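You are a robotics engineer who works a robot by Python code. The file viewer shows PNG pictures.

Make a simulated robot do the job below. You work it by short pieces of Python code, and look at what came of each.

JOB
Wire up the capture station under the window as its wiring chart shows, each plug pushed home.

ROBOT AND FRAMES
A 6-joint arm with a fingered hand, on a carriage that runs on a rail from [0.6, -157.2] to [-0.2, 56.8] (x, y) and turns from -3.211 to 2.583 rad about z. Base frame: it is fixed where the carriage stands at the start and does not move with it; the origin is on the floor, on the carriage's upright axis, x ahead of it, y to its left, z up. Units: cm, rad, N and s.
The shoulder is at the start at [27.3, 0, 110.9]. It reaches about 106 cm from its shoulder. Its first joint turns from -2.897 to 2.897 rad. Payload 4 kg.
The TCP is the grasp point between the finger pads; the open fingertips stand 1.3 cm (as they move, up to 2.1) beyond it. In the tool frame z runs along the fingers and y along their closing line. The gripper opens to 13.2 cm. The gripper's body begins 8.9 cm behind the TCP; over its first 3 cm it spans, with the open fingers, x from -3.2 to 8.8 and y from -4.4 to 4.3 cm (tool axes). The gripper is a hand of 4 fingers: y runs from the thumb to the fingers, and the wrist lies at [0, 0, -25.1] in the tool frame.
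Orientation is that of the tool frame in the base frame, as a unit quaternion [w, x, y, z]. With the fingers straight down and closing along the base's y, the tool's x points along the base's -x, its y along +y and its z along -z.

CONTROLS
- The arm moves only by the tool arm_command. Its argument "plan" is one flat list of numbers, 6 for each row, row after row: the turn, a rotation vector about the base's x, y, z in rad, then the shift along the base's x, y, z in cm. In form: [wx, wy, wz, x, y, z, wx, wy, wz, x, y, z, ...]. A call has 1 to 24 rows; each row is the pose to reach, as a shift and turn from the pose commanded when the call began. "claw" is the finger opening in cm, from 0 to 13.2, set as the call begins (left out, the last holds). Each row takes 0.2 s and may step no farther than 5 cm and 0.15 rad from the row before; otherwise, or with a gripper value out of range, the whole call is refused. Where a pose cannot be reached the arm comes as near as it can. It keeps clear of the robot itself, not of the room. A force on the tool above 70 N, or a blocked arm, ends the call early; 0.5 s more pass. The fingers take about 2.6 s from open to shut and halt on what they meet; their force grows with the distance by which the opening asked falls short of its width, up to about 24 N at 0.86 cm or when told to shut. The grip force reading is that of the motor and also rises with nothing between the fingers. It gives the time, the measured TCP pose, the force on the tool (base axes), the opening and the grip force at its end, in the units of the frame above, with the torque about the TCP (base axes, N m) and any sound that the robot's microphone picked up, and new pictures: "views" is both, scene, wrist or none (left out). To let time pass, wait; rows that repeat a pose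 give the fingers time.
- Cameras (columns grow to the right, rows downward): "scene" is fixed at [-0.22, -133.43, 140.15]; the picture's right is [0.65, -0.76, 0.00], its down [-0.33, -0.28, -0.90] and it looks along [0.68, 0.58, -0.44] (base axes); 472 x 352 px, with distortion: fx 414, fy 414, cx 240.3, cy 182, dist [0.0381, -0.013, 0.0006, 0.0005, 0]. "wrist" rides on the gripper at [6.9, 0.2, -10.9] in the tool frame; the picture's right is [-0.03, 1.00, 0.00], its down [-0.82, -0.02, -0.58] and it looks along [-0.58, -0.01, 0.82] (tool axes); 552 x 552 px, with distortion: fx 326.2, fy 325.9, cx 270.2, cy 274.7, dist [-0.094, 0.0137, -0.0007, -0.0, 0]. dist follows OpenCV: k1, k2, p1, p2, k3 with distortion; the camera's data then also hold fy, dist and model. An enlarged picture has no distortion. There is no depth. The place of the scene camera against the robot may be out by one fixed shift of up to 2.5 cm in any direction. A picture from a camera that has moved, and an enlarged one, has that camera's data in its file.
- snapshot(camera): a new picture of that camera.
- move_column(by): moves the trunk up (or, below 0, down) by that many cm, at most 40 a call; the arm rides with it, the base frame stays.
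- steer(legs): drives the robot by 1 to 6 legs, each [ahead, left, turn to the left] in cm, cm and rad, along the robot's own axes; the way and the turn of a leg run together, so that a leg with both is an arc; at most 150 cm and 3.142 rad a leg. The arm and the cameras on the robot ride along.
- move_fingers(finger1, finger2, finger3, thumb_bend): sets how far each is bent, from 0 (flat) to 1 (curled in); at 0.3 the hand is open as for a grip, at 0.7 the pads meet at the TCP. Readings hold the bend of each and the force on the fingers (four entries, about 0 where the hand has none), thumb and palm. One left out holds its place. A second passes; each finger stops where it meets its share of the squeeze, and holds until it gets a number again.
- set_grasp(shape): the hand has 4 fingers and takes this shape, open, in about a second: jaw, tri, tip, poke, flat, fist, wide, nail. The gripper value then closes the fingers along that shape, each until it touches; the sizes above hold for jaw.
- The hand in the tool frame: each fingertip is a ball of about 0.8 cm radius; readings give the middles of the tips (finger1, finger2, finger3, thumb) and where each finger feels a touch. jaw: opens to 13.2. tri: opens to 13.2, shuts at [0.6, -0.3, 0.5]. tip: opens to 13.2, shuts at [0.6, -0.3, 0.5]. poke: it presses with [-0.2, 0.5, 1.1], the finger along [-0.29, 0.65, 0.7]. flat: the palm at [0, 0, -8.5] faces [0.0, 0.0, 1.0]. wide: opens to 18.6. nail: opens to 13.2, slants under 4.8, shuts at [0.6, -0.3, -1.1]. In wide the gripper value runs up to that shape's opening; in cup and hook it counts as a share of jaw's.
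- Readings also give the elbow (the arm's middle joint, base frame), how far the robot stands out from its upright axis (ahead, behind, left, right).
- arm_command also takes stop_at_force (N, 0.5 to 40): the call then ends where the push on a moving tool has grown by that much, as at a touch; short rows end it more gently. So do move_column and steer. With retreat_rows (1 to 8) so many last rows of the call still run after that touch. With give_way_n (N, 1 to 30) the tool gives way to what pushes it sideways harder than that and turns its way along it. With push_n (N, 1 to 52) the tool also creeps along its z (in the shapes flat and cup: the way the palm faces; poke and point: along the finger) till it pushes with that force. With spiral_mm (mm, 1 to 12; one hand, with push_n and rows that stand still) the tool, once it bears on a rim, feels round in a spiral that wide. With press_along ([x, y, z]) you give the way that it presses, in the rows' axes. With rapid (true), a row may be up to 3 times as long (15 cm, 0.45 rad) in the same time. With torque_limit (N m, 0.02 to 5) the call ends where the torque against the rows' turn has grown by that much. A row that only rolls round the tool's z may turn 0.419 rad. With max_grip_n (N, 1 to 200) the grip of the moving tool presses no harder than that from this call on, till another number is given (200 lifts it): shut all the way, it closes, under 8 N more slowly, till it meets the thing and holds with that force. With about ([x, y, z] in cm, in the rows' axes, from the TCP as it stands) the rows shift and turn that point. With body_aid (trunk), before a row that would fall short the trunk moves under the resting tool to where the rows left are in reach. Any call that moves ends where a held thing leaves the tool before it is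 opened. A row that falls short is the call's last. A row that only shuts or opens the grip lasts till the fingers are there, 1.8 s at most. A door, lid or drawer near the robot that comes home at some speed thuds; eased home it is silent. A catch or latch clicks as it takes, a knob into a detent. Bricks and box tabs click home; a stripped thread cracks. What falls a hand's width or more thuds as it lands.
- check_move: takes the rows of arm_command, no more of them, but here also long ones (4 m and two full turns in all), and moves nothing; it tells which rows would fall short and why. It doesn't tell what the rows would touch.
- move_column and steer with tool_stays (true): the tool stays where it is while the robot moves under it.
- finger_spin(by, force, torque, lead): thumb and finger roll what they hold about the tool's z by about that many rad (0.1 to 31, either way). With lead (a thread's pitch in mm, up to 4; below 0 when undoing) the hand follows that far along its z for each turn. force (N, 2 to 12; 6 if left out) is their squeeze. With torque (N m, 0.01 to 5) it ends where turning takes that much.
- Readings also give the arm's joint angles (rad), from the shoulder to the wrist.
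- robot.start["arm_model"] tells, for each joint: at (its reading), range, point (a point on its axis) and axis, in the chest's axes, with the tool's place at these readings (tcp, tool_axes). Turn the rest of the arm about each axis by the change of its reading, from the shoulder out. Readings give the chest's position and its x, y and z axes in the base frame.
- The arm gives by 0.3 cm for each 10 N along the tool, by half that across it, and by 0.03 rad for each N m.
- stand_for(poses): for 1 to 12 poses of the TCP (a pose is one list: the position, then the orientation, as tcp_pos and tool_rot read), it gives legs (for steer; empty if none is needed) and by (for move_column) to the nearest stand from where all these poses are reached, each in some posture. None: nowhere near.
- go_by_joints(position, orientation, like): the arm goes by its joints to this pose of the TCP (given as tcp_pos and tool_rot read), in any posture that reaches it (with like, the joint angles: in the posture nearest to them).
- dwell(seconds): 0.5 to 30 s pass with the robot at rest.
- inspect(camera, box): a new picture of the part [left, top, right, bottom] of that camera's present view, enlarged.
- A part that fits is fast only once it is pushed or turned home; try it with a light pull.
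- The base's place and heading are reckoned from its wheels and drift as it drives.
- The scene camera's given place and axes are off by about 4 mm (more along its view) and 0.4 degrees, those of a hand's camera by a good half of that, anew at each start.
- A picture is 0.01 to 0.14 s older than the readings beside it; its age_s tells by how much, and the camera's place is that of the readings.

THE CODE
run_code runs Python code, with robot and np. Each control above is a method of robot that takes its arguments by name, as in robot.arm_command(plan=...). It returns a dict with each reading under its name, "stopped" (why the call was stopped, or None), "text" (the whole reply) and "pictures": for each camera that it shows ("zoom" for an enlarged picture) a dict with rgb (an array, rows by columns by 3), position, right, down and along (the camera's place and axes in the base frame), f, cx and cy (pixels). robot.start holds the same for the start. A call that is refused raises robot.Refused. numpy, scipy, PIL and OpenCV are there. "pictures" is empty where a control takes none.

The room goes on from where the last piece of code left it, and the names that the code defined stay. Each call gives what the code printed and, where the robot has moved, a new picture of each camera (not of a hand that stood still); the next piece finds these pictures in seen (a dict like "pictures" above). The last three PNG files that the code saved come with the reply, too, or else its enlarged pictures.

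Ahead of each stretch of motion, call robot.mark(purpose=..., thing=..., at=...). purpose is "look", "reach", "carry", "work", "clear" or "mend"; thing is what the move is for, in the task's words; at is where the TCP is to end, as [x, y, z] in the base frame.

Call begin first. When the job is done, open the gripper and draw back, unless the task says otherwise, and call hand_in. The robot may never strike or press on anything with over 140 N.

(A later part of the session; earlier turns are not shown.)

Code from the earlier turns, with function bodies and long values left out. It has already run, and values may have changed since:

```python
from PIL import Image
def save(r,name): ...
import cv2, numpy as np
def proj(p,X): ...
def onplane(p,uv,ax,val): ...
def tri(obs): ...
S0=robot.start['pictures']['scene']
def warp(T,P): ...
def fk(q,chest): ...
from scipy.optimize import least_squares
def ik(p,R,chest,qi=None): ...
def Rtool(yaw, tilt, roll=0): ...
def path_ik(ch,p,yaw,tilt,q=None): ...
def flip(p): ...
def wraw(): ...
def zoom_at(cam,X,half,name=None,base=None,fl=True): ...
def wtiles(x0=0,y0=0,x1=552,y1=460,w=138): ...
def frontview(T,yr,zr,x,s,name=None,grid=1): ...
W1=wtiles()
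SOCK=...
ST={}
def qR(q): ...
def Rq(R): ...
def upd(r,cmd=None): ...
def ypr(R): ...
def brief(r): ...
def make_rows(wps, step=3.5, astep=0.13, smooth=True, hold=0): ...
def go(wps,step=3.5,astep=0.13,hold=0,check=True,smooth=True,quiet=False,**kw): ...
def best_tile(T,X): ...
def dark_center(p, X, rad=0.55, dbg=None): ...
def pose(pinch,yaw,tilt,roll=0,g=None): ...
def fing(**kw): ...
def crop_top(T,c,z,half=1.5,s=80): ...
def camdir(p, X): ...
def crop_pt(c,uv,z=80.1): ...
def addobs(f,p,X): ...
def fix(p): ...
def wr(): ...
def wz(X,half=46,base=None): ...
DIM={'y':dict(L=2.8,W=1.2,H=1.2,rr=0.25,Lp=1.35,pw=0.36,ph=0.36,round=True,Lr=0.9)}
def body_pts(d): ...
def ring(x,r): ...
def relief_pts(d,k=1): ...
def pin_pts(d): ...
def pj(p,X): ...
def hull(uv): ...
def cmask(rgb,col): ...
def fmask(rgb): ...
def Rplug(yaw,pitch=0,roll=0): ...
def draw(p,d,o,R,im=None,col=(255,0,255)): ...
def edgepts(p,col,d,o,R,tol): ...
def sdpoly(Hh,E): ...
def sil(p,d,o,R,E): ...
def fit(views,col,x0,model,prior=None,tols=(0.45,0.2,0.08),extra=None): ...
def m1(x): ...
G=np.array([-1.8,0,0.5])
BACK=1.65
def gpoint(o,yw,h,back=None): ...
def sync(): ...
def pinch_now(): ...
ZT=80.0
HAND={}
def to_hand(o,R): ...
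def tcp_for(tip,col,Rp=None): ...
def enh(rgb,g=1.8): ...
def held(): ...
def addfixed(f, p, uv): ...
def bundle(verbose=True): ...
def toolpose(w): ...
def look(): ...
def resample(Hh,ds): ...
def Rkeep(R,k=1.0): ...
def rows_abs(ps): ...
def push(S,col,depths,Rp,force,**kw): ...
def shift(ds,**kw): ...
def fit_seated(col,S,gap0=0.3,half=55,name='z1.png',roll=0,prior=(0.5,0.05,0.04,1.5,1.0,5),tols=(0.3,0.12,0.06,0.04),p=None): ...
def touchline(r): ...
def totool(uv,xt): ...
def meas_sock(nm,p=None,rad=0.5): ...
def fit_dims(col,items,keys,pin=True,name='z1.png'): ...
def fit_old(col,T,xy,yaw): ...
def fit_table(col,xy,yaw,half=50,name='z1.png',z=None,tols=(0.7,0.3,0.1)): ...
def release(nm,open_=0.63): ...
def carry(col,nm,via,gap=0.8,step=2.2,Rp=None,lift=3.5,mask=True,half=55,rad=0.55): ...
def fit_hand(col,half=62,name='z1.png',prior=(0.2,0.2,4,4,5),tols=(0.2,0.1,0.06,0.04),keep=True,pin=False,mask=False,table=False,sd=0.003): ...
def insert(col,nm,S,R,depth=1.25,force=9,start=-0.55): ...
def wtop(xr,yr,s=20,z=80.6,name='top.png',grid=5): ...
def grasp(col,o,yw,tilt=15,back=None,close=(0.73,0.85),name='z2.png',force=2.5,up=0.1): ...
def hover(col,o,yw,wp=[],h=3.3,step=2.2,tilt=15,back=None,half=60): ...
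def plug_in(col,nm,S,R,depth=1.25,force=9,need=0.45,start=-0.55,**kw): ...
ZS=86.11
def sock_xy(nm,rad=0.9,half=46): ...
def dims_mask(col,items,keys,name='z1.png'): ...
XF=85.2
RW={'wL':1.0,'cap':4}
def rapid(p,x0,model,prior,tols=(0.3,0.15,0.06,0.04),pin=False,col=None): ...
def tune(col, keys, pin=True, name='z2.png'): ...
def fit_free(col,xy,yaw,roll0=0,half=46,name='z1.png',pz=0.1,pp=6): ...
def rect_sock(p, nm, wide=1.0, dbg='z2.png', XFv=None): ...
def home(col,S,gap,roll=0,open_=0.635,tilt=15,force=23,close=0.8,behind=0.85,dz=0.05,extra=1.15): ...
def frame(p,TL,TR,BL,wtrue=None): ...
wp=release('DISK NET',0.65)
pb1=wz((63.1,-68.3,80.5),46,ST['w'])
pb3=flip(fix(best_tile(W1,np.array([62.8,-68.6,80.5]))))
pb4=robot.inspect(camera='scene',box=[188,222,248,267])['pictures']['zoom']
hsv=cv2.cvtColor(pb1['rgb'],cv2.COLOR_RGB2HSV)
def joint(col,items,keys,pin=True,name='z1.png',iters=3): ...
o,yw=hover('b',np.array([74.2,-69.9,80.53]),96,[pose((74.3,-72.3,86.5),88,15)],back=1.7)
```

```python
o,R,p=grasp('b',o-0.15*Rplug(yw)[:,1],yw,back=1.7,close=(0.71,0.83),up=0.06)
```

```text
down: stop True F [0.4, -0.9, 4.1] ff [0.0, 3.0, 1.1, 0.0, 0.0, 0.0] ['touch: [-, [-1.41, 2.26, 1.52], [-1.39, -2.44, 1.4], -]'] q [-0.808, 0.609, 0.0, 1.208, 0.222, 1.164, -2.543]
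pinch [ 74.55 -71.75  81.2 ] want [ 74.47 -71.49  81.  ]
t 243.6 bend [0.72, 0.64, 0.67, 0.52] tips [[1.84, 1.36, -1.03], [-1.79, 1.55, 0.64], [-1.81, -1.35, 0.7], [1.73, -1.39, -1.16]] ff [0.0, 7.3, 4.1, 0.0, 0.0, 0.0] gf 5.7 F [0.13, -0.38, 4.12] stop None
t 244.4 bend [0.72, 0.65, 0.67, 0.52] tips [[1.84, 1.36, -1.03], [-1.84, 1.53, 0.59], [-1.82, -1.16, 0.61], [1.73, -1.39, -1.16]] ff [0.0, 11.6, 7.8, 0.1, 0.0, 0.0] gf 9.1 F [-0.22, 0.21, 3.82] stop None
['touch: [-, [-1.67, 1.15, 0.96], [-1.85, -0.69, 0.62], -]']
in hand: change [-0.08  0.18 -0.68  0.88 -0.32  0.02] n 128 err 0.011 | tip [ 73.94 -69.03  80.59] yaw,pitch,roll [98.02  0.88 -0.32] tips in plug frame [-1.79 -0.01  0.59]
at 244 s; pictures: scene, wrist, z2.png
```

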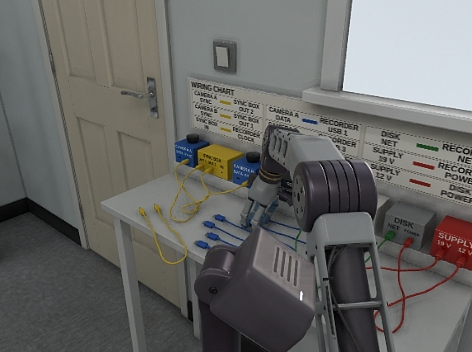

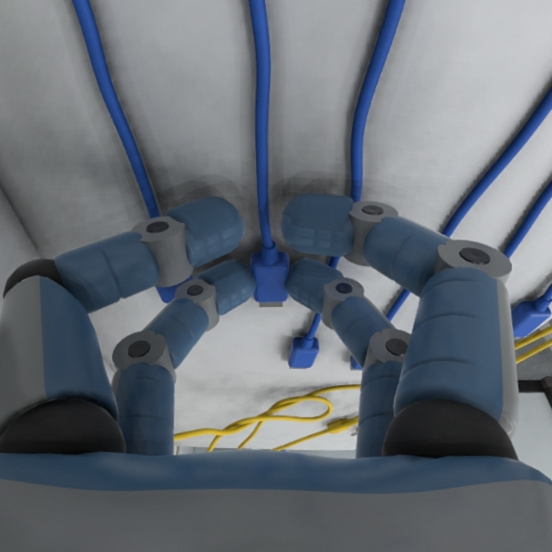

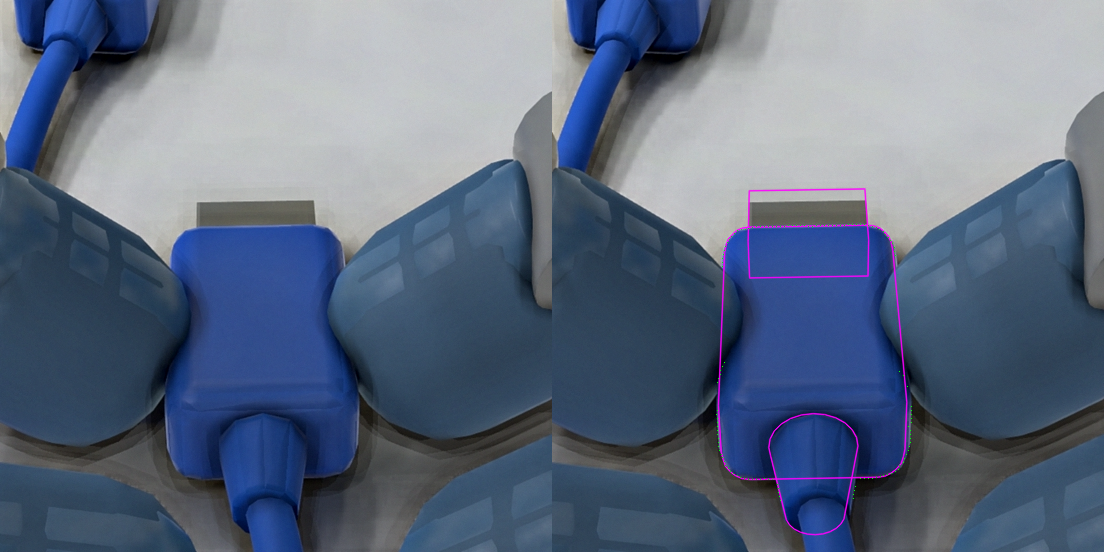

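```python
c=proj(S0,(59.6,-67.6,80.5)); print(c)
s=robot.inspect(camera='scene',box=[178,222,238,267])['pictures']['zoom']
d=DIM['b']; m0=lambda x:(d,np.r_[x[:2],ZT+d['H']/2],Rplug(x[2]))
x=fit([s],'b',[59.3,-68.5,96],m0,tols=(1.0,0.5,0.2,0.1))[0]; print(x)
im=draw(s,*m0(x),enh(s['rgb'],1.3)); u,v=pj(s,m0(x)[1][None])[0].astype(int)
a=np.hstack([enh(s['rgb'],1.3)[v-50:v+60,u-50:u+100],im[v-50:v+60,u-50:u+100]])
Image.fromarray(cv2.resize(a,None,fx=4,fy=4,interpolation=cv2.INTER_CUBIC)).save('z1.png')
x=fit([pb3],'b',[62.9,-67.3,96],m0,tols=(0.5,0.2,0.1))[0]; im=draw(pb3,*m0(x),enh(pb3['rgb'],1.3)); u,v=pj(pb3,m0(x)[1][None])[0].astype(int)
a=np.hstack([enh(pb3['rgb'],1.3)[v-50:v+50,u-50:u+100],im[v-50:v+50,u-50:u+100]])
Image.fromarray(cv2.resize(a,None,fx=4,fy=4,interpolation=cv2.INTER_CUBIC)).save('z2.png')
```

```text
[196.19 240.61]
[ 59.19 -68.67  96.14]
at 244 s; pictures: z1.png, z2.png
```

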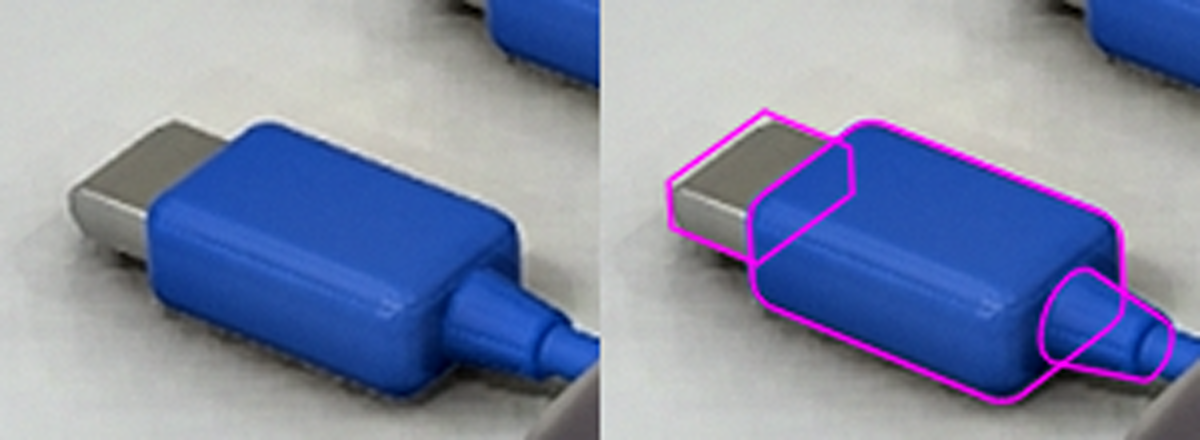

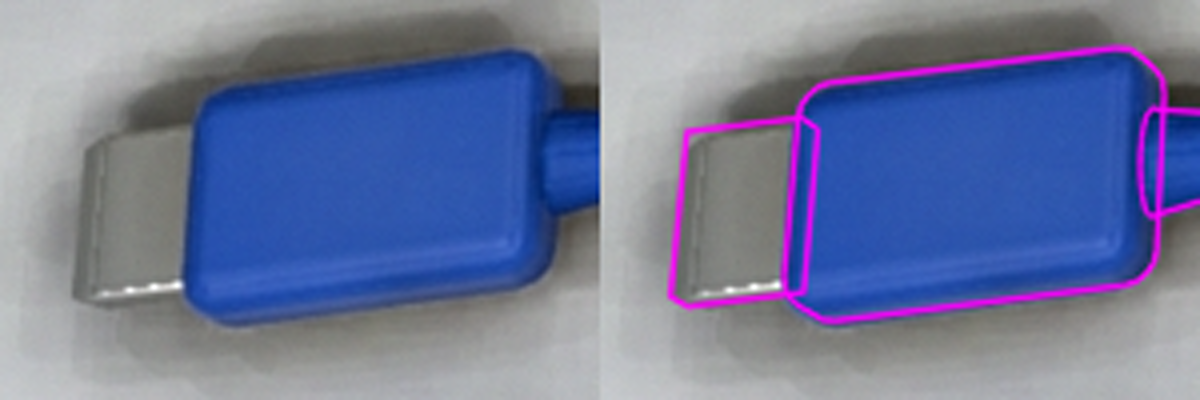

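```python
def pin_pts(d):
    if d['round']: return np.vstack([ring(0,d['pw']/2),ring(d['Lp']-0.1,d['pw']/2),ring(d['Lp'],d['pw']/2-0.08)])
    c=d.get('ch',0)
    return np.array([[x,y,s*z] for x,z in ((0,d['ph']/2),(d['Lp']-c,d['ph']/2),(d['Lp'],d['ph']/2-c*0.7)) for y in (-d['pw']/2,d['pw']/2) for s in (-1,1)])
DIM['b'].update(ch=0.17)
tune('b',['L','W','Lp','pw'],name='z2.png')
SOCK.update({'GLOVES':-98.3,'USB2':-77.93,'USB1':-73.73})
o,R,p=carry('b','GLOVES',[pose((74,-75,88.5),75,15),pose((75,-86,90.5),40,15),pose((77,-96,89.5),10,15)],step=2.6)
o,R,p=fit_hand('b',55,pin=True)
```

```text
{'L': np.float64(2.781), 'W': np.float64(1.689), 'Lp': np.float64(0.882), 'pw': np.float64(1.204)} 0.007
t 248.1 stop None tcp [79.6, -98.21, 86.44] yaw/tilt/roll [ 0.24 14.82  0.08] F [0.0, 0.4, 0.0] T [-0.02, -0.02, 0.0] w 1.3 gf 7.5 q [-0.595, 0.243, 0.0, 1.639, -0.166, 1.051, -0.904]
   ['touch: [-, [-1.76, 1.09, 0.76], [-1.94, -0.62, 0.56], -]', "joints allow a turn about the tool's z of: [3.84, -2.094]"]
[0.0, 7.7, 7.6, 0.0, 0.1, 0.1]
in hand: change [ 0.01 -0.   -0.85  0.51 -0.08 -0.  ] n 128 err 0.007 | tip [ 84.15 -97.94  85.78] yaw,pitch,roll [-0.77  0.06 -0.12] tips in plug frame [-1.85  0.04  0.53]
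in hand: change [ 0.01  0.01 -0.3   1.56  0.3  -0.  ] n 171 err 0.009 | tip [ 84.13 -97.93  85.87] yaw,pitch,roll [-0.98  1.69  0.15] tips in plug frame [-1.84  0.03  0.53]
at 250 s; pictures: scene, wrist, z2.png, z1.png
```

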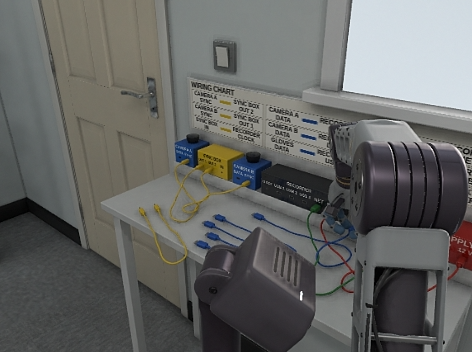

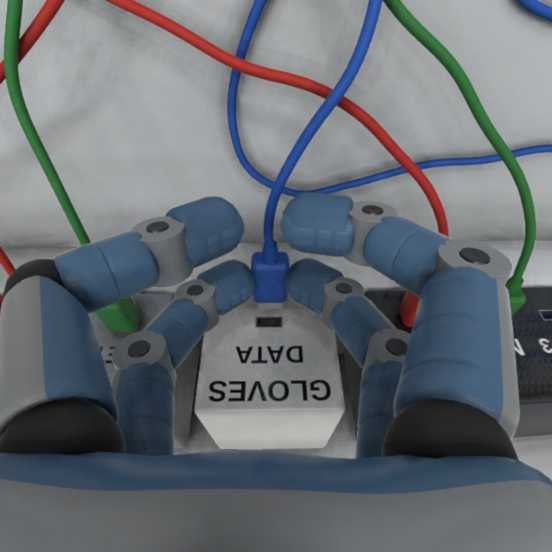

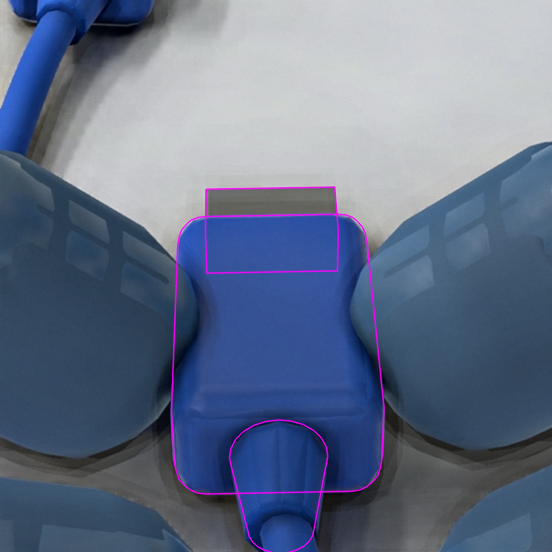

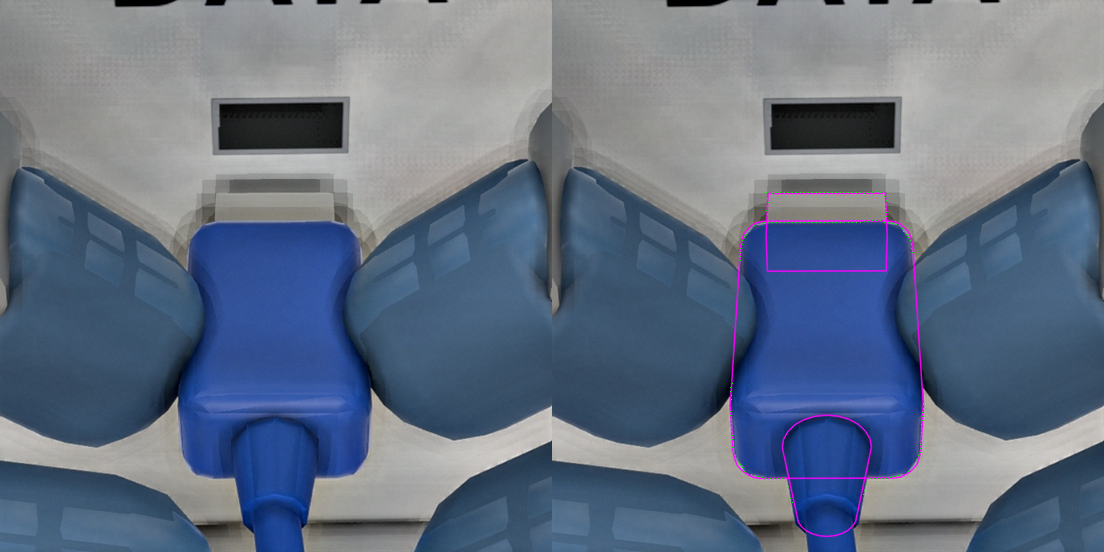

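```python
S=frame(p,(211,98),(350,96),(213,155))
r=go([tcp_for(S+[-0.35,0,0],'b')],step=0.5,hold=1)
o,R,p=fit_hand('b',50,pin=True)
```

```text
w 1.489 h 0.717 centre [ 85.2  -98.02  86.12] roll -0.0 -> [ 85.21 -98.02  86.12]
t 252.2 stop None tcp [80.31, -98.41, 86.94] yaw/tilt/roll [ 1.25 13.32 -0.15] F [0.8, -0.3, -0.2] T [0.0, 0.01, 0.0] w 1.3 gf 7.7 q [-0.578, 0.265, 0.0, 1.59, -0.141, 1.094, -0.955]
   ['touch: [-, [-1.72, 1.0, 0.72], [-1.99, -0.64, 0.57], -]', "joints allow a turn about the tool's z of: [3.84, -1.92]"]
in hand: change [ 0.   -0.   -0.35  1.35 -0.01 -0.  ] n 194 err 0.009 | tip [ 84.92 -98.21  86.21] yaw,pitch,roll [-0.39  1.55 -0.03] tips in plug frame [-1.83  0.03  0.53]
at 252 s; pictures: scene, wrist, z1.png
```

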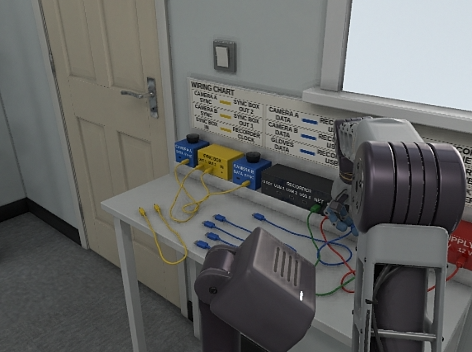

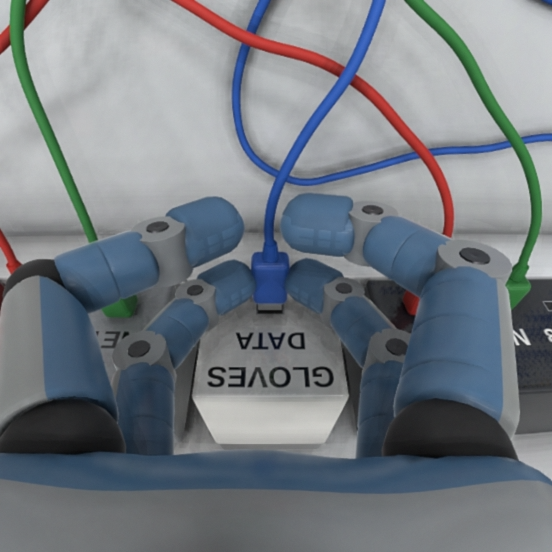

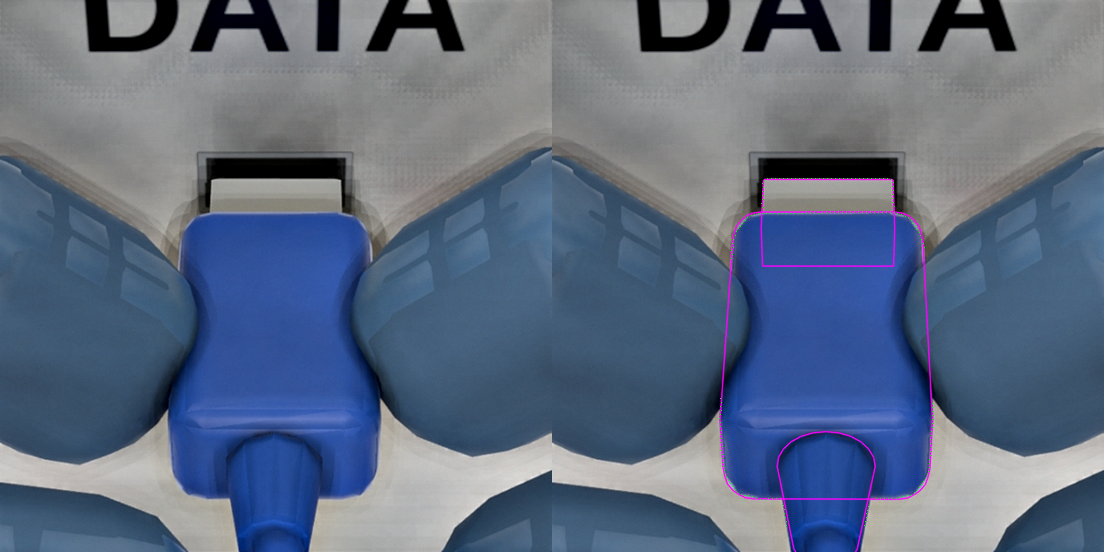

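```python
def frame_top(p,TL,TR,hh=0.355,wtrue=None):
    A,B=[onplane(p,uv,0,XF) for uv in (TL,TR)]; w_=A[1]-B[1]; c=(A+B)/2-[0,0,hh]
    v=c-p['position']; dist=np.linalg.norm(v); v/=dist
    num=v[2]*(ZS-c[2])/0.1**2; den=(v[0]**2+v[2]**2)/0.1**2
    if wtrue: num+=dist*(wtrue/w_-1)/0.12**2; den+=1/0.12**2
    S=c+v*num/den; print('w %.3f'%w_,'centre',c,'->',S); return S
S=frame_top(p,(197,152),(353,151.5))
r=plug_in('b','GLOVES',S,R,depth=0.8,force=7.5,need=0.3,start=-0.2,open_=0.625)
```

```text
w 1.482 centre [ 85.2  -98.2   86.07] -> [ 85.18 -98.2   86.08]
t 254.5 stop stopped in row 7: the force on the tool changed by as much as was asked; the commanded pose now lies on the row's line, as far along as the tool got tcp [81.27, -98.48, 86.97] yaw/tilt/roll [ 1.73 11.93  0.05] F [1.4, 0.9, 0.1] T [0.02, -0.01, 0.01] w 1.3 gf 6.7 q [-0.56, 0.291, 0.0, 1.548, -0.117, 1.126, -0.99]
   ['touch: [-, [-1.79, 1.12, 0.58], [-1.92, -0.63, 0.56], -]', "joints allow a turn about the tool's z of: [4.014, -1.92]", "stopped in row 7: the force on the tool changed by as much as was asked; the commanded pose now lies on the row's line, as far along as the tool got"]
   ff [0.0, 6.9, 6.8, 0.0, 0.0, 0.0] mean None
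in hand: change [-0.13  0.02 -0.2  -1.41 -0.66  0.  ] n 128 err 0.008 | tip [ 85.81 -98.32  86.04] yaw,pitch,roll [-0.19 -1.25 -0.62] tips in plug frame [-1.67  0.03  0.67]
t 255.3 bend [0.72, 0.61, 0.62, 0.52] tips [[1.84, 1.36, -1.03], [-1.87, 2.27, 0.64], [-1.87, -2.06, 0.68], [1.73, -1.39, -1.16]] ff [0.0, 0.1, 0.0, 0.1, 0.0, 0.1] gf 0.0 F [0.11, 0.11, -0.1] stop None
seated: gap,dy,dz,yaw,pitch,roll [ 0.3   0.04 -0.02 -6.13 -0.16  2.66] 189 0.013
t 257.1 bend [0.72, 0.71, 0.71, 0.56] tips [[1.84, 1.36, -1.03], [-1.78, 0.76, 0.11], [-1.82, -0.95, 0.07], [1.73, -1.39, -1.16]] ff [0.0, 4.6, 6.8, 0.0, 0.0, 0.1] gf 5.5 F [-1.52, -0.39, -0.11] stop None
['touch: [-, [-1.94, 0.35, -0.12], [-2.32, -0.77, 0.21], -]']
t 259.0 stop stopped in row 7: the force on the tool changed by as much as was asked; the commanded pose now lies on the row's line, as far along as the tool got tcp [79.75, -97.83, 85.54] yaw/tilt/roll [-0.48 14.25 -0.17] F [-5.5, -2.1, -0.3] T [0.0, 0.01, -0.03] w 1.31 gf 5.6 q [-0.599, 0.262, 0.0, 1.635, -0.168, 1.045, -0.885]
   ['touch: [-, [-2.05, 0.27, -0.03], [-2.08, -0.56, -0.01], -]', "joints allow a turn about the tool's z of: [3.84, -2.094]", 'heard: snap', "stopped in row 7: the force on the tool changed by as much as was asked; the commanded pose now lies on the row's line, as far along as the tool got"]
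   ff [0.0, 5.3, 6.1, 0.1, 0.1, 0.0] mean None
SNAP
at 259 s; pictures: scene, wrist, z0.png, z1.png, z2.png
```

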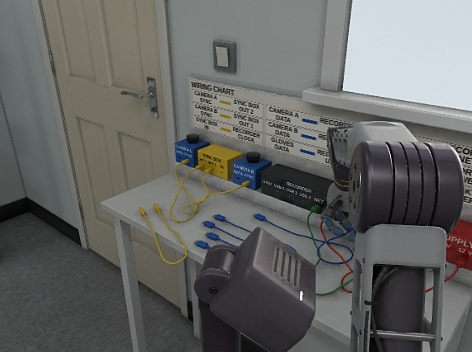

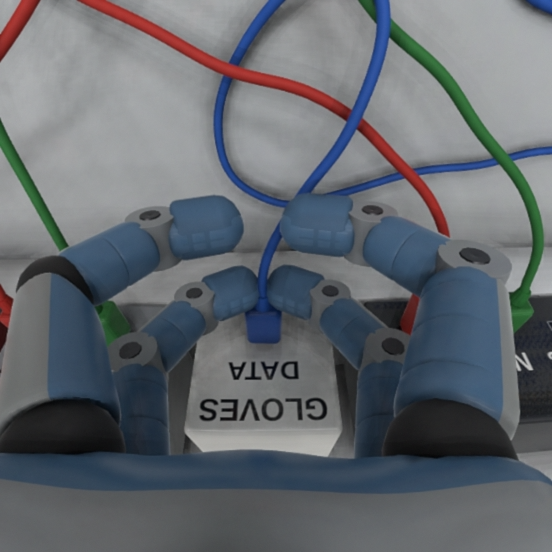

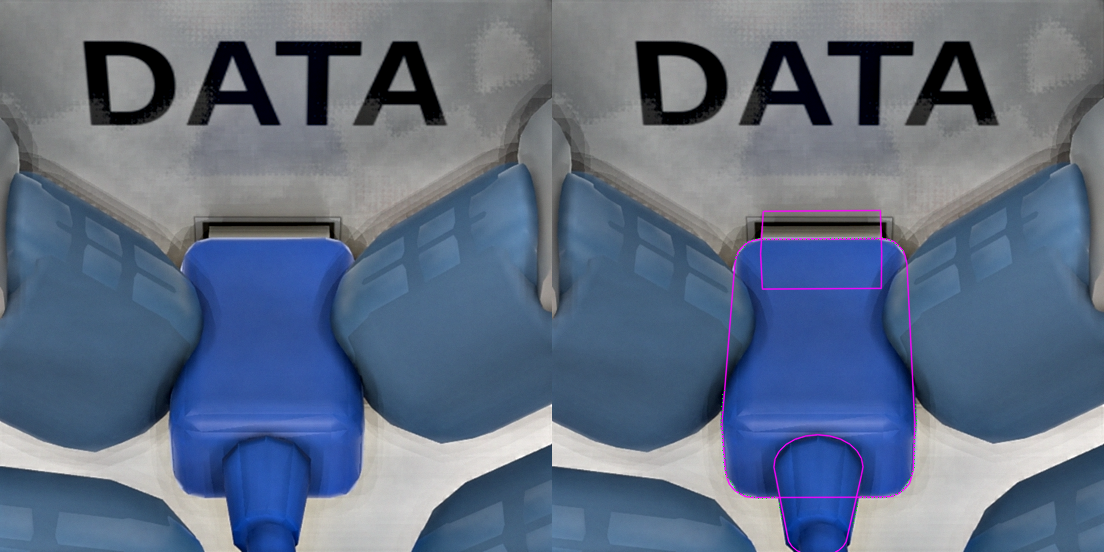

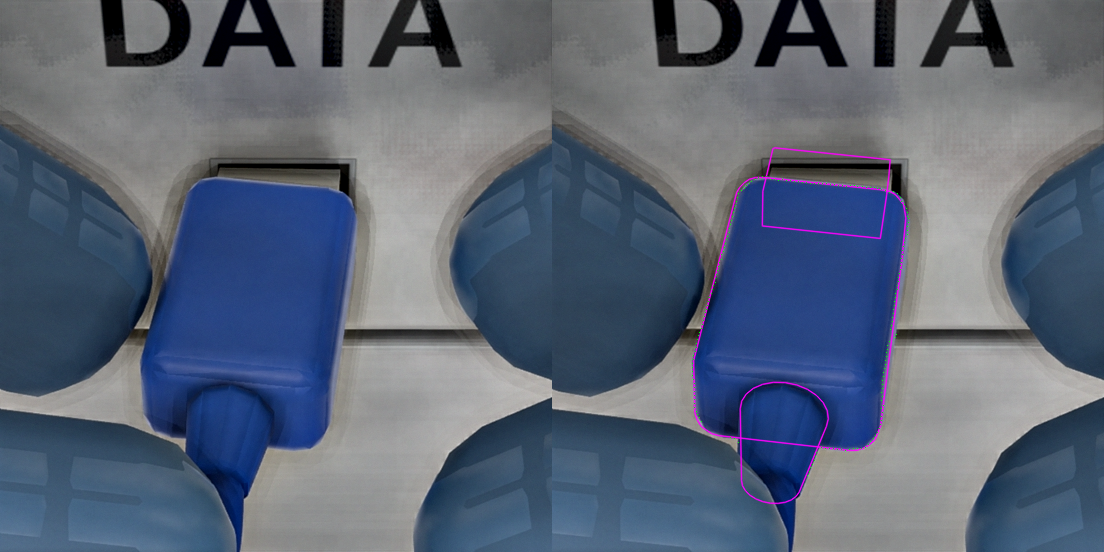

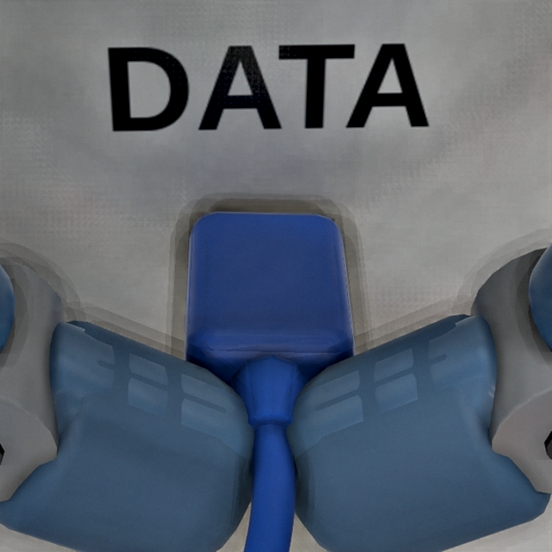

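```python
def scene_plug(col,uv,yaw,off=(-0.66,0.91),name='z1.png'):
    d=DIM[col]; s=robot.inspect(camera='scene',box=[uv[0]-30,uv[1]-22,uv[0]+30,uv[1]+23])['pictures']['zoom']
    c=onplane(S0,uv,2,ZT+d['H']/2); f_=c+Rplug(yaw)@[1.4,0,0]
    m0=lambda x:(d,np.r_[x[:2],ZT+d['H']/2],Rplug(x[2]))
    x,n,e=fit([s],col,[f_[0],f_[1],yaw],m0,tols=(1.0,0.5,0.2,0.1)); Image.fromarray(draw(s,*m0(x))).save(name)
    print('scene plug',x[:2]+off,x[2],n,round(e,3)); return np.r_[x[:2]+off,ZT+d['H']/2],x[2]
o,yw=scene_plug('b',(259,216),97)
s=save(robot.inspect(camera='scene',box=[230,185,370,290]),'z2.png')
```

```text
scene plug [ 78.62 -70.66] 86.62234425690886 [92] 0.041
at 259 s; pictures: z1.png, z2.png
```

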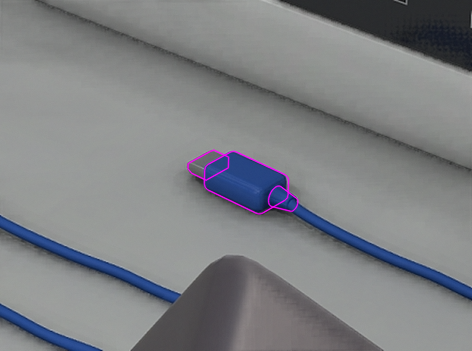

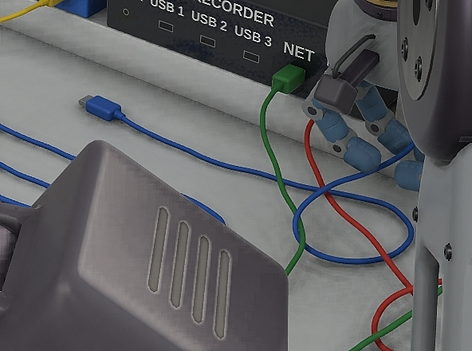

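```python
wp=release('GLOVES DATA',0.62)
robot.mark(purpose='reach',thing='other plug of the rear blue cable',at=[78.2,-74.2,81])
o=np.array([78.4,-70.7,80.53]); yw=86
r=go(wp+[pose((77,-86,91.5),30,15),pose((77.3,-75,89),68,15),pose((78.0,-72.5,85.5),78,15),pose((78.0,-72.4,83.6),79,15)],step=2.6,hold=1)
o,yw=fit_table('b',o[:2],yw,60,'z1.png')
print(onplane(ST['w'],(0,300),0,85.2))
```

```text
t 260.2 bend [0.72, 0.63, 0.65, 0.57] tips [[1.84, 1.36, -1.03], [-1.8, 1.98, 0.32], [-1.75, -1.76, 0.11], [1.73, -1.39, -1.16]] ff [0.0, 0.0, 0.1, 0.1, 0.0, 0.0] gf 0.1 F [-1.79, -0.45, -0.03] stop None
t 263.6 stop None tcp [77.79, -74.22, 83.71] yaw/tilt/roll [78.82 15.08  0.25] F [0.4, 0.0, 0.6] T [-0.01, 0.01, -0.03] w 1.28 gf 0.1 q [-0.791, 0.607, 0.0, 1.143, 0.157, 1.176, -2.192]
   ["joints allow a turn about the tool's z of: [5.061, -0.698]"]
plug front [ 78.58 -70.74] z 80.53 yaw 86.5 [269] 0.037
[ 85.2  -77.78  87.21]
at 264 s; pictures: scene, wrist, z1.png
```

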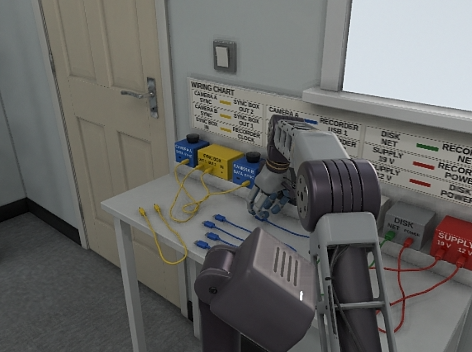

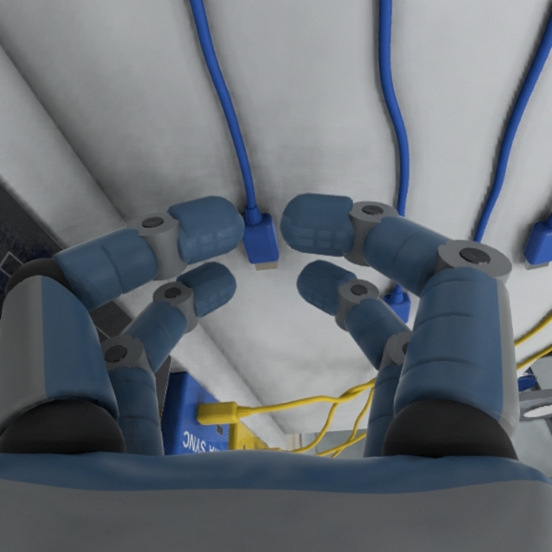

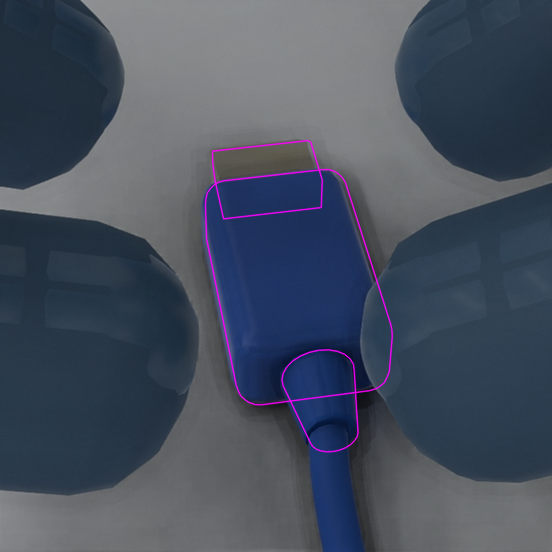

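```python
def grasp(col,o,yw,tilt=15,back=None,close=(0.73,0.85),name='z2.png',force=2.5,up=0.1,dyaw=0):
    HAND['back']=back or BACK; d=DIM[col]
    rows=make_rows([pose(gpoint(o,yw,0.6,back),yw+dyaw,tilt)],step=0.45)
    n=len(rows); k=np.minimum(1,np.arange(1,n+1)/max(1,n//2)); rows[:,:5]=rows[-1,:5]*k[:,None]
    rows=np.vstack([rows,rows[-1]+[0,0,0,0,0,up]])
    r=robot.arm_command(plan=[float(x) for x in rows.ravel()],stop_at_force=force,retreat_rows=1); upd(r)
    print('down: stop',bool(r['stopped']),'F',r['ft_force'],'ff',r['finger forces'],touchline(r),'q',r['joint angles']); look()
    pn=ST['p']+ST['R']@G; print('pinch',pn,'want',gpoint(o,yw,1.0,back))
    if pn[2]>ZT+1.35: print('TOO HIGH'); return None,None,None
    for c in close: r=fing(finger2=c,finger3=c)
    print(touchline(r)); look()
    t=np.array(r['fingertips']); rise=np.clip(0.47-(t[1,2]+t[2,2])/2,0,0.3)
    mid=ST['p']+ST['R']@((t[1]+t[2])/2); z0=mid[2]-(1.0-d['H']/2)
    HAND['o'],HAND['R']=to_hand(np.r_[o[:2],0.5*(o[2]+rise+z0)],Rplug(yw+dyaw/2))
    return fit_hand(col,55,name,prior=(0.25,0.3,5,2,8),mask=True,table=True,pin=True,sd=0.05)
o,R,p=grasp('b',o,yw,back=1.7,close=(0.71,0.83),dyaw=-5.5)
```

```text
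down: stop True F [-1.2, -0.2, 3.8] ff [0.1, 3.5, 0.1, 0.0, 0.0, 0.1] ['touch: [-, [-1.37, 2.03, 1.53], -, -]'] q [-0.784, 0.623, 0.0, 1.183, 0.166, 1.121, -2.255]
pinch [ 78.59 -72.5   81.2 ] want [ 78.47 -72.44  81.  ]
t 266.9 bend [0.72, 0.65, 0.66, 0.52] tips [[1.84, 1.36, -1.03], [-1.79, 1.6, 0.56], [-1.8, -1.28, 0.7], [1.73, -1.39, -1.16]] ff [0.1, 7.1, 5.8, 0.0, 0.1, 0.1] gf 6.3 F [0.27, -0.66, 3.39] stop None
t 267.8 bend [0.72, 0.65, 0.67, 0.52] tips [[1.84, 1.36, -1.03], [-1.75, 1.51, 0.6], [-1.75, -1.26, 0.63], [1.73, -1.39, -1.16]] ff [0.0, 10.4, 8.8, 0.1, 0.0, 0.1] gf 9.4 F [0.61, -0.97, 4.18] stop None
['touch: [-, [-1.68, 1.08, 0.88], [-1.74, -0.89, 0.67], -]']
in hand: change [ 0.04 -0.07  1.25 -0.17 -0.08  0.  ] n 179 err 0.008 | tip [ 78.69 -69.83  80.56] yaw,pitch,roll [85.01 -0.17 -0.08] tips in plug frame [-1.76  0.01  0.5 ]
at 268 s; pictures: scene, wrist, z2.png
```

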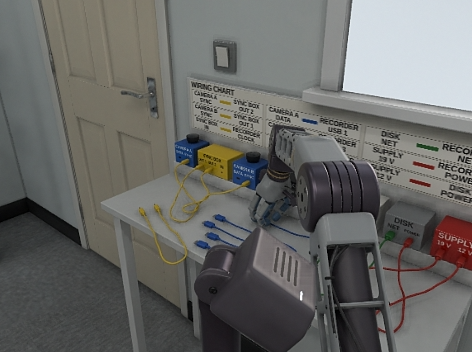

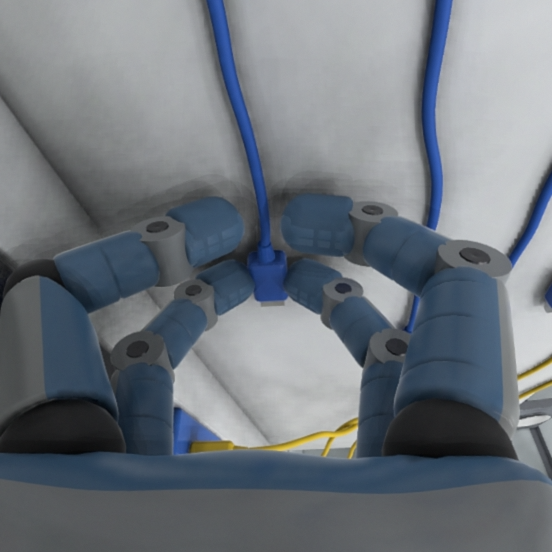

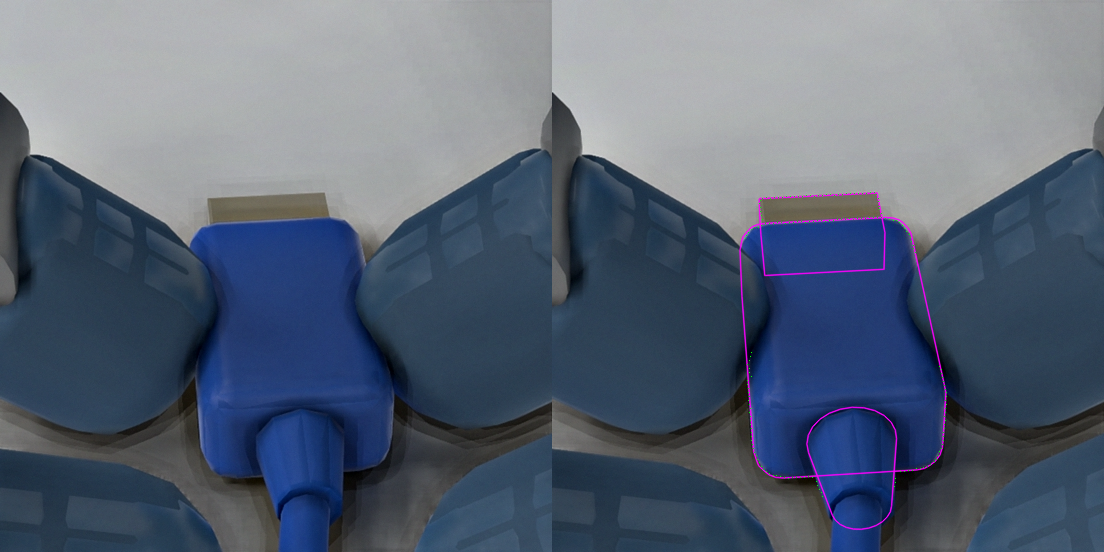

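```python
o,R,p=carry('b','USB2',[(ST['p']+[-0.8,0,3.2],ST['R']),pose((77.3,-75.5,87),40,15)],lift=0,step=2.0,gap=0.65)
o,R,p=fit_hand('b',50,pin=True)
```

```text
t 271.1 stop None tcp [79.92, -77.85, 86.52] yaw/tilt/roll [-3.64 15.19 -0.44] F [1.0, 0.7, -0.7] T [0.02, -0.02, 0.01] w 1.28 gf 7.1 q [-0.86, 0.613, 0.0, 1.056, -0.225, 1.325, -0.597]
   ['touch: [-, [-1.94, 1.06, 0.64], [-1.87, -0.66, 0.63], -]', "joints allow a turn about the tool's z of: [3.491, -2.269]"]
[0.0, 7.5, 7.6, 0.0, 0.0, 0.0]
in hand: change [ 0.01  0.    0.33  0.92 -0.29 -0.  ] n 124 err 0.008 | tip [ 84.42 -77.95  86.06] yaw,pitch,roll [ 0.32  0.8  -0.44] tips in plug frame [-1.76  0.01  0.5 ]
in hand: change [ 0.01  0.    0.02  1.92 -0.05 -0.  ] n 194 err 0.012 | tip [ 84.42 -77.95  86.15] yaw,pitch,roll [ 0.36  2.71 -0.49] tips in plug frame [-1.75  0.01  0.49]
at 271 s; pictures: scene, wrist, z1.png
```

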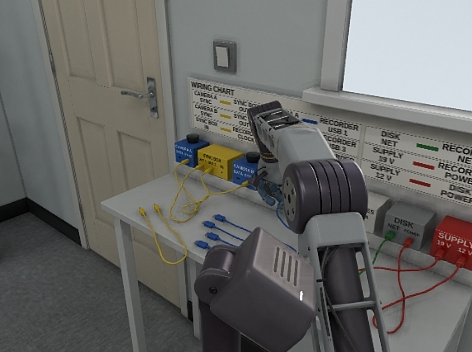

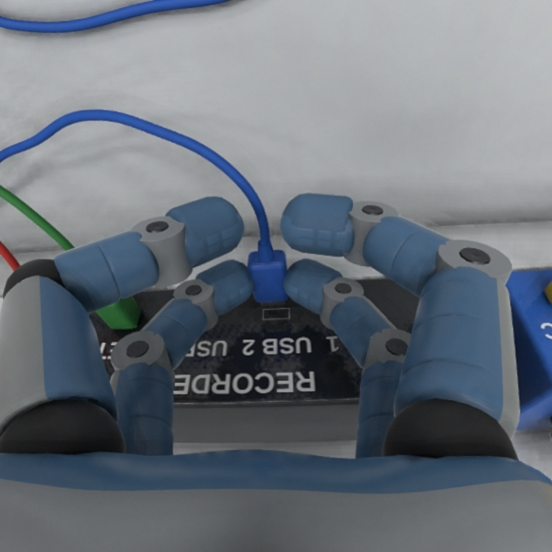

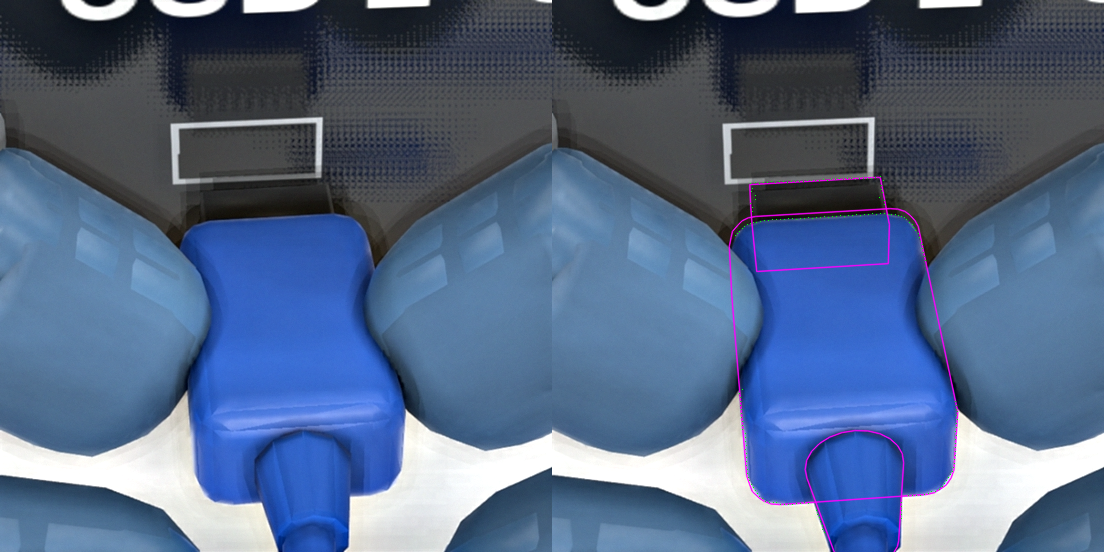

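```python
o,R,p2=fit_hand('b',50,'z0.png',pin=False)
S=frame(p,(171,123),(323,117),(173,185),1.485)
def home(col,S,gap,roll=0,open_=0.635,tilt=15,force=23,close=0.8,behind=0.85,dz=0.1,extra=1.15):
    d=DIM[col]
    r=fing(finger2=open_,finger3=open_); look()
    x=fit_seated(col,S,gap,name='z1.png',roll=roll,prior=(0.5,0.15,0.05,4,2,8))
    o=S+[-x[0],x[1],x[2]]; R=Rplug(*x[3:]); c=o+R@[-d['L']-behind,0,0]; c[2]=0.5*(c[2]+ZS); c[1]=0.5*(c[1]+o[1])
    r=go([pose(c+[0,0,dz-0.3],0,tilt)],step=1.2,hold=1,quiet=True)
    r=fing(finger2=close,finger3=close); print(touchline(r)); look()
    L=max(x[0],0.2)+extra; n=int(np.ceil(L/0.25))
    r=shift([(k,0,0) for k in list(np.linspace(0,L,n+1)[1:])+[L,L]],stop_at_force=force)
    look(); p=wz(S+[-1.0,0,0.3],60,ST['w']); Image.fromarray(enh(p['rgb'],1.3)).save('z2.png')
    print('SNAP' if 'heard' in r['text'] else 'NO SOUND')
    return r
r=plug_in('b','USB2',S,R,depth=0.8,force=7.5,need=0.3,start=-0.55,open_=0.625)
```

```text
in hand: change [-0.01 -0.    0.02 -1.85 -0.01 -0.  ] n 139 err 0.008 | tip [ 84.42 -77.95  86.06] yaw,pitch,roll [ 0.37  0.87 -0.51] tips in plug frame [-1.76  0.01  0.5 ]
w 1.466 h 0.709 centre [ 85.2  -77.87  86.09] roll 0.3 -> [ 85.27 -77.88  86.04]
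t 272.8 stop None tcp [81.51, -77.66, 86.77] yaw/tilt/roll [-4.24 14.59  0.31] F [-2.6, 0.6, -0.5] T [-0.01, 0.01, 0.0] w 1.27 gf 5.5 q [-0.84, 0.651, 0.0, 0.986, -0.204, 1.349, -0.62]
   ['touch: [-, [-1.85, 0.87, 0.54], [-1.81, -0.86, 0.46], -]', "joints allow a turn about the tool's z of: [3.491, -2.269]"]
   ff [0.1, 5.6, 5.7, 0.1, 0.1, 0.0] mean None
in hand: change [-0.2  -0.07  0.47 10.3   1.3   0.  ] n 120 err 0.016 | tip [ 85.65 -77.83  86.36] yaw,pitch,roll [ 0.26 10.43  1.64] tips in plug frame [-1.49  0.01  0.72]
t 273.9 bend [0.72, 0.62, 0.62, 0.94] tips [[1.84, 1.36, -1.03], [-1.8, 2.13, 0.53], [-1.7, -2.04, 0.46], [1.73, -1.39, -1.16]] ff [0.0, 0.0, 0.0, 0.0, 0.0, 0.0] gf 0.0 F [-0.74, -0.04, 0.0] stop None
seated: gap,dy,dz,yaw,pitch,roll [ 0.49 -0.09  0.05  4.73  1.06  0.58] 206 0.009
t 276.3 bend [0.72, 0.71, 0.71, 0.56] tips [[1.84, 1.36, -1.03], [-1.77, 0.91, 0.08], [-1.77, -0.8, 0.09], [1.73, -1.39, -1.16]] ff [0.0, 6.8, 4.3, 0.0, 0.1, 0.0] gf 5.7 F [-2.18, 0.41, 0.01] stop None
['touch: [-, [-2.29, 0.76, 0.18], [-2.04, -0.32, 0.01], -]']
t 278.3 stop stopped in row 8: the force on the tool changed by as much as was asked; the commanded pose now lies on the row's line, as far along as the tool got tcp [79.69, -77.82, 85.73] yaw/tilt/roll [ 0.34 14.48 -0.04] F [-6.0, 0.1, 0.7] T [0.0, 0.0, 0.0] w 1.32 gf 5.9 q [-0.853, 0.604, 0.0, 1.093, -0.197, 1.286, -0.672]
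   ['touch: [-, [-2.12, 0.7, 0.21], [-2.24, -0.52, 0.09], -]', "joints allow a turn about the tool's z of: [3.665, -2.269]", 'heard: snap', "stopped in row 8: the force on the tool changed by as much as was asked; the commanded pose now lies on the row's line, as far along as the tool got"]
   ff [0.0, 6.7, 6.9, 0.0, 0.0, 0.0] mean None
SNAP
at 278 s; pictures: scene, wrist, z0.png, z1.png, z2.png
```

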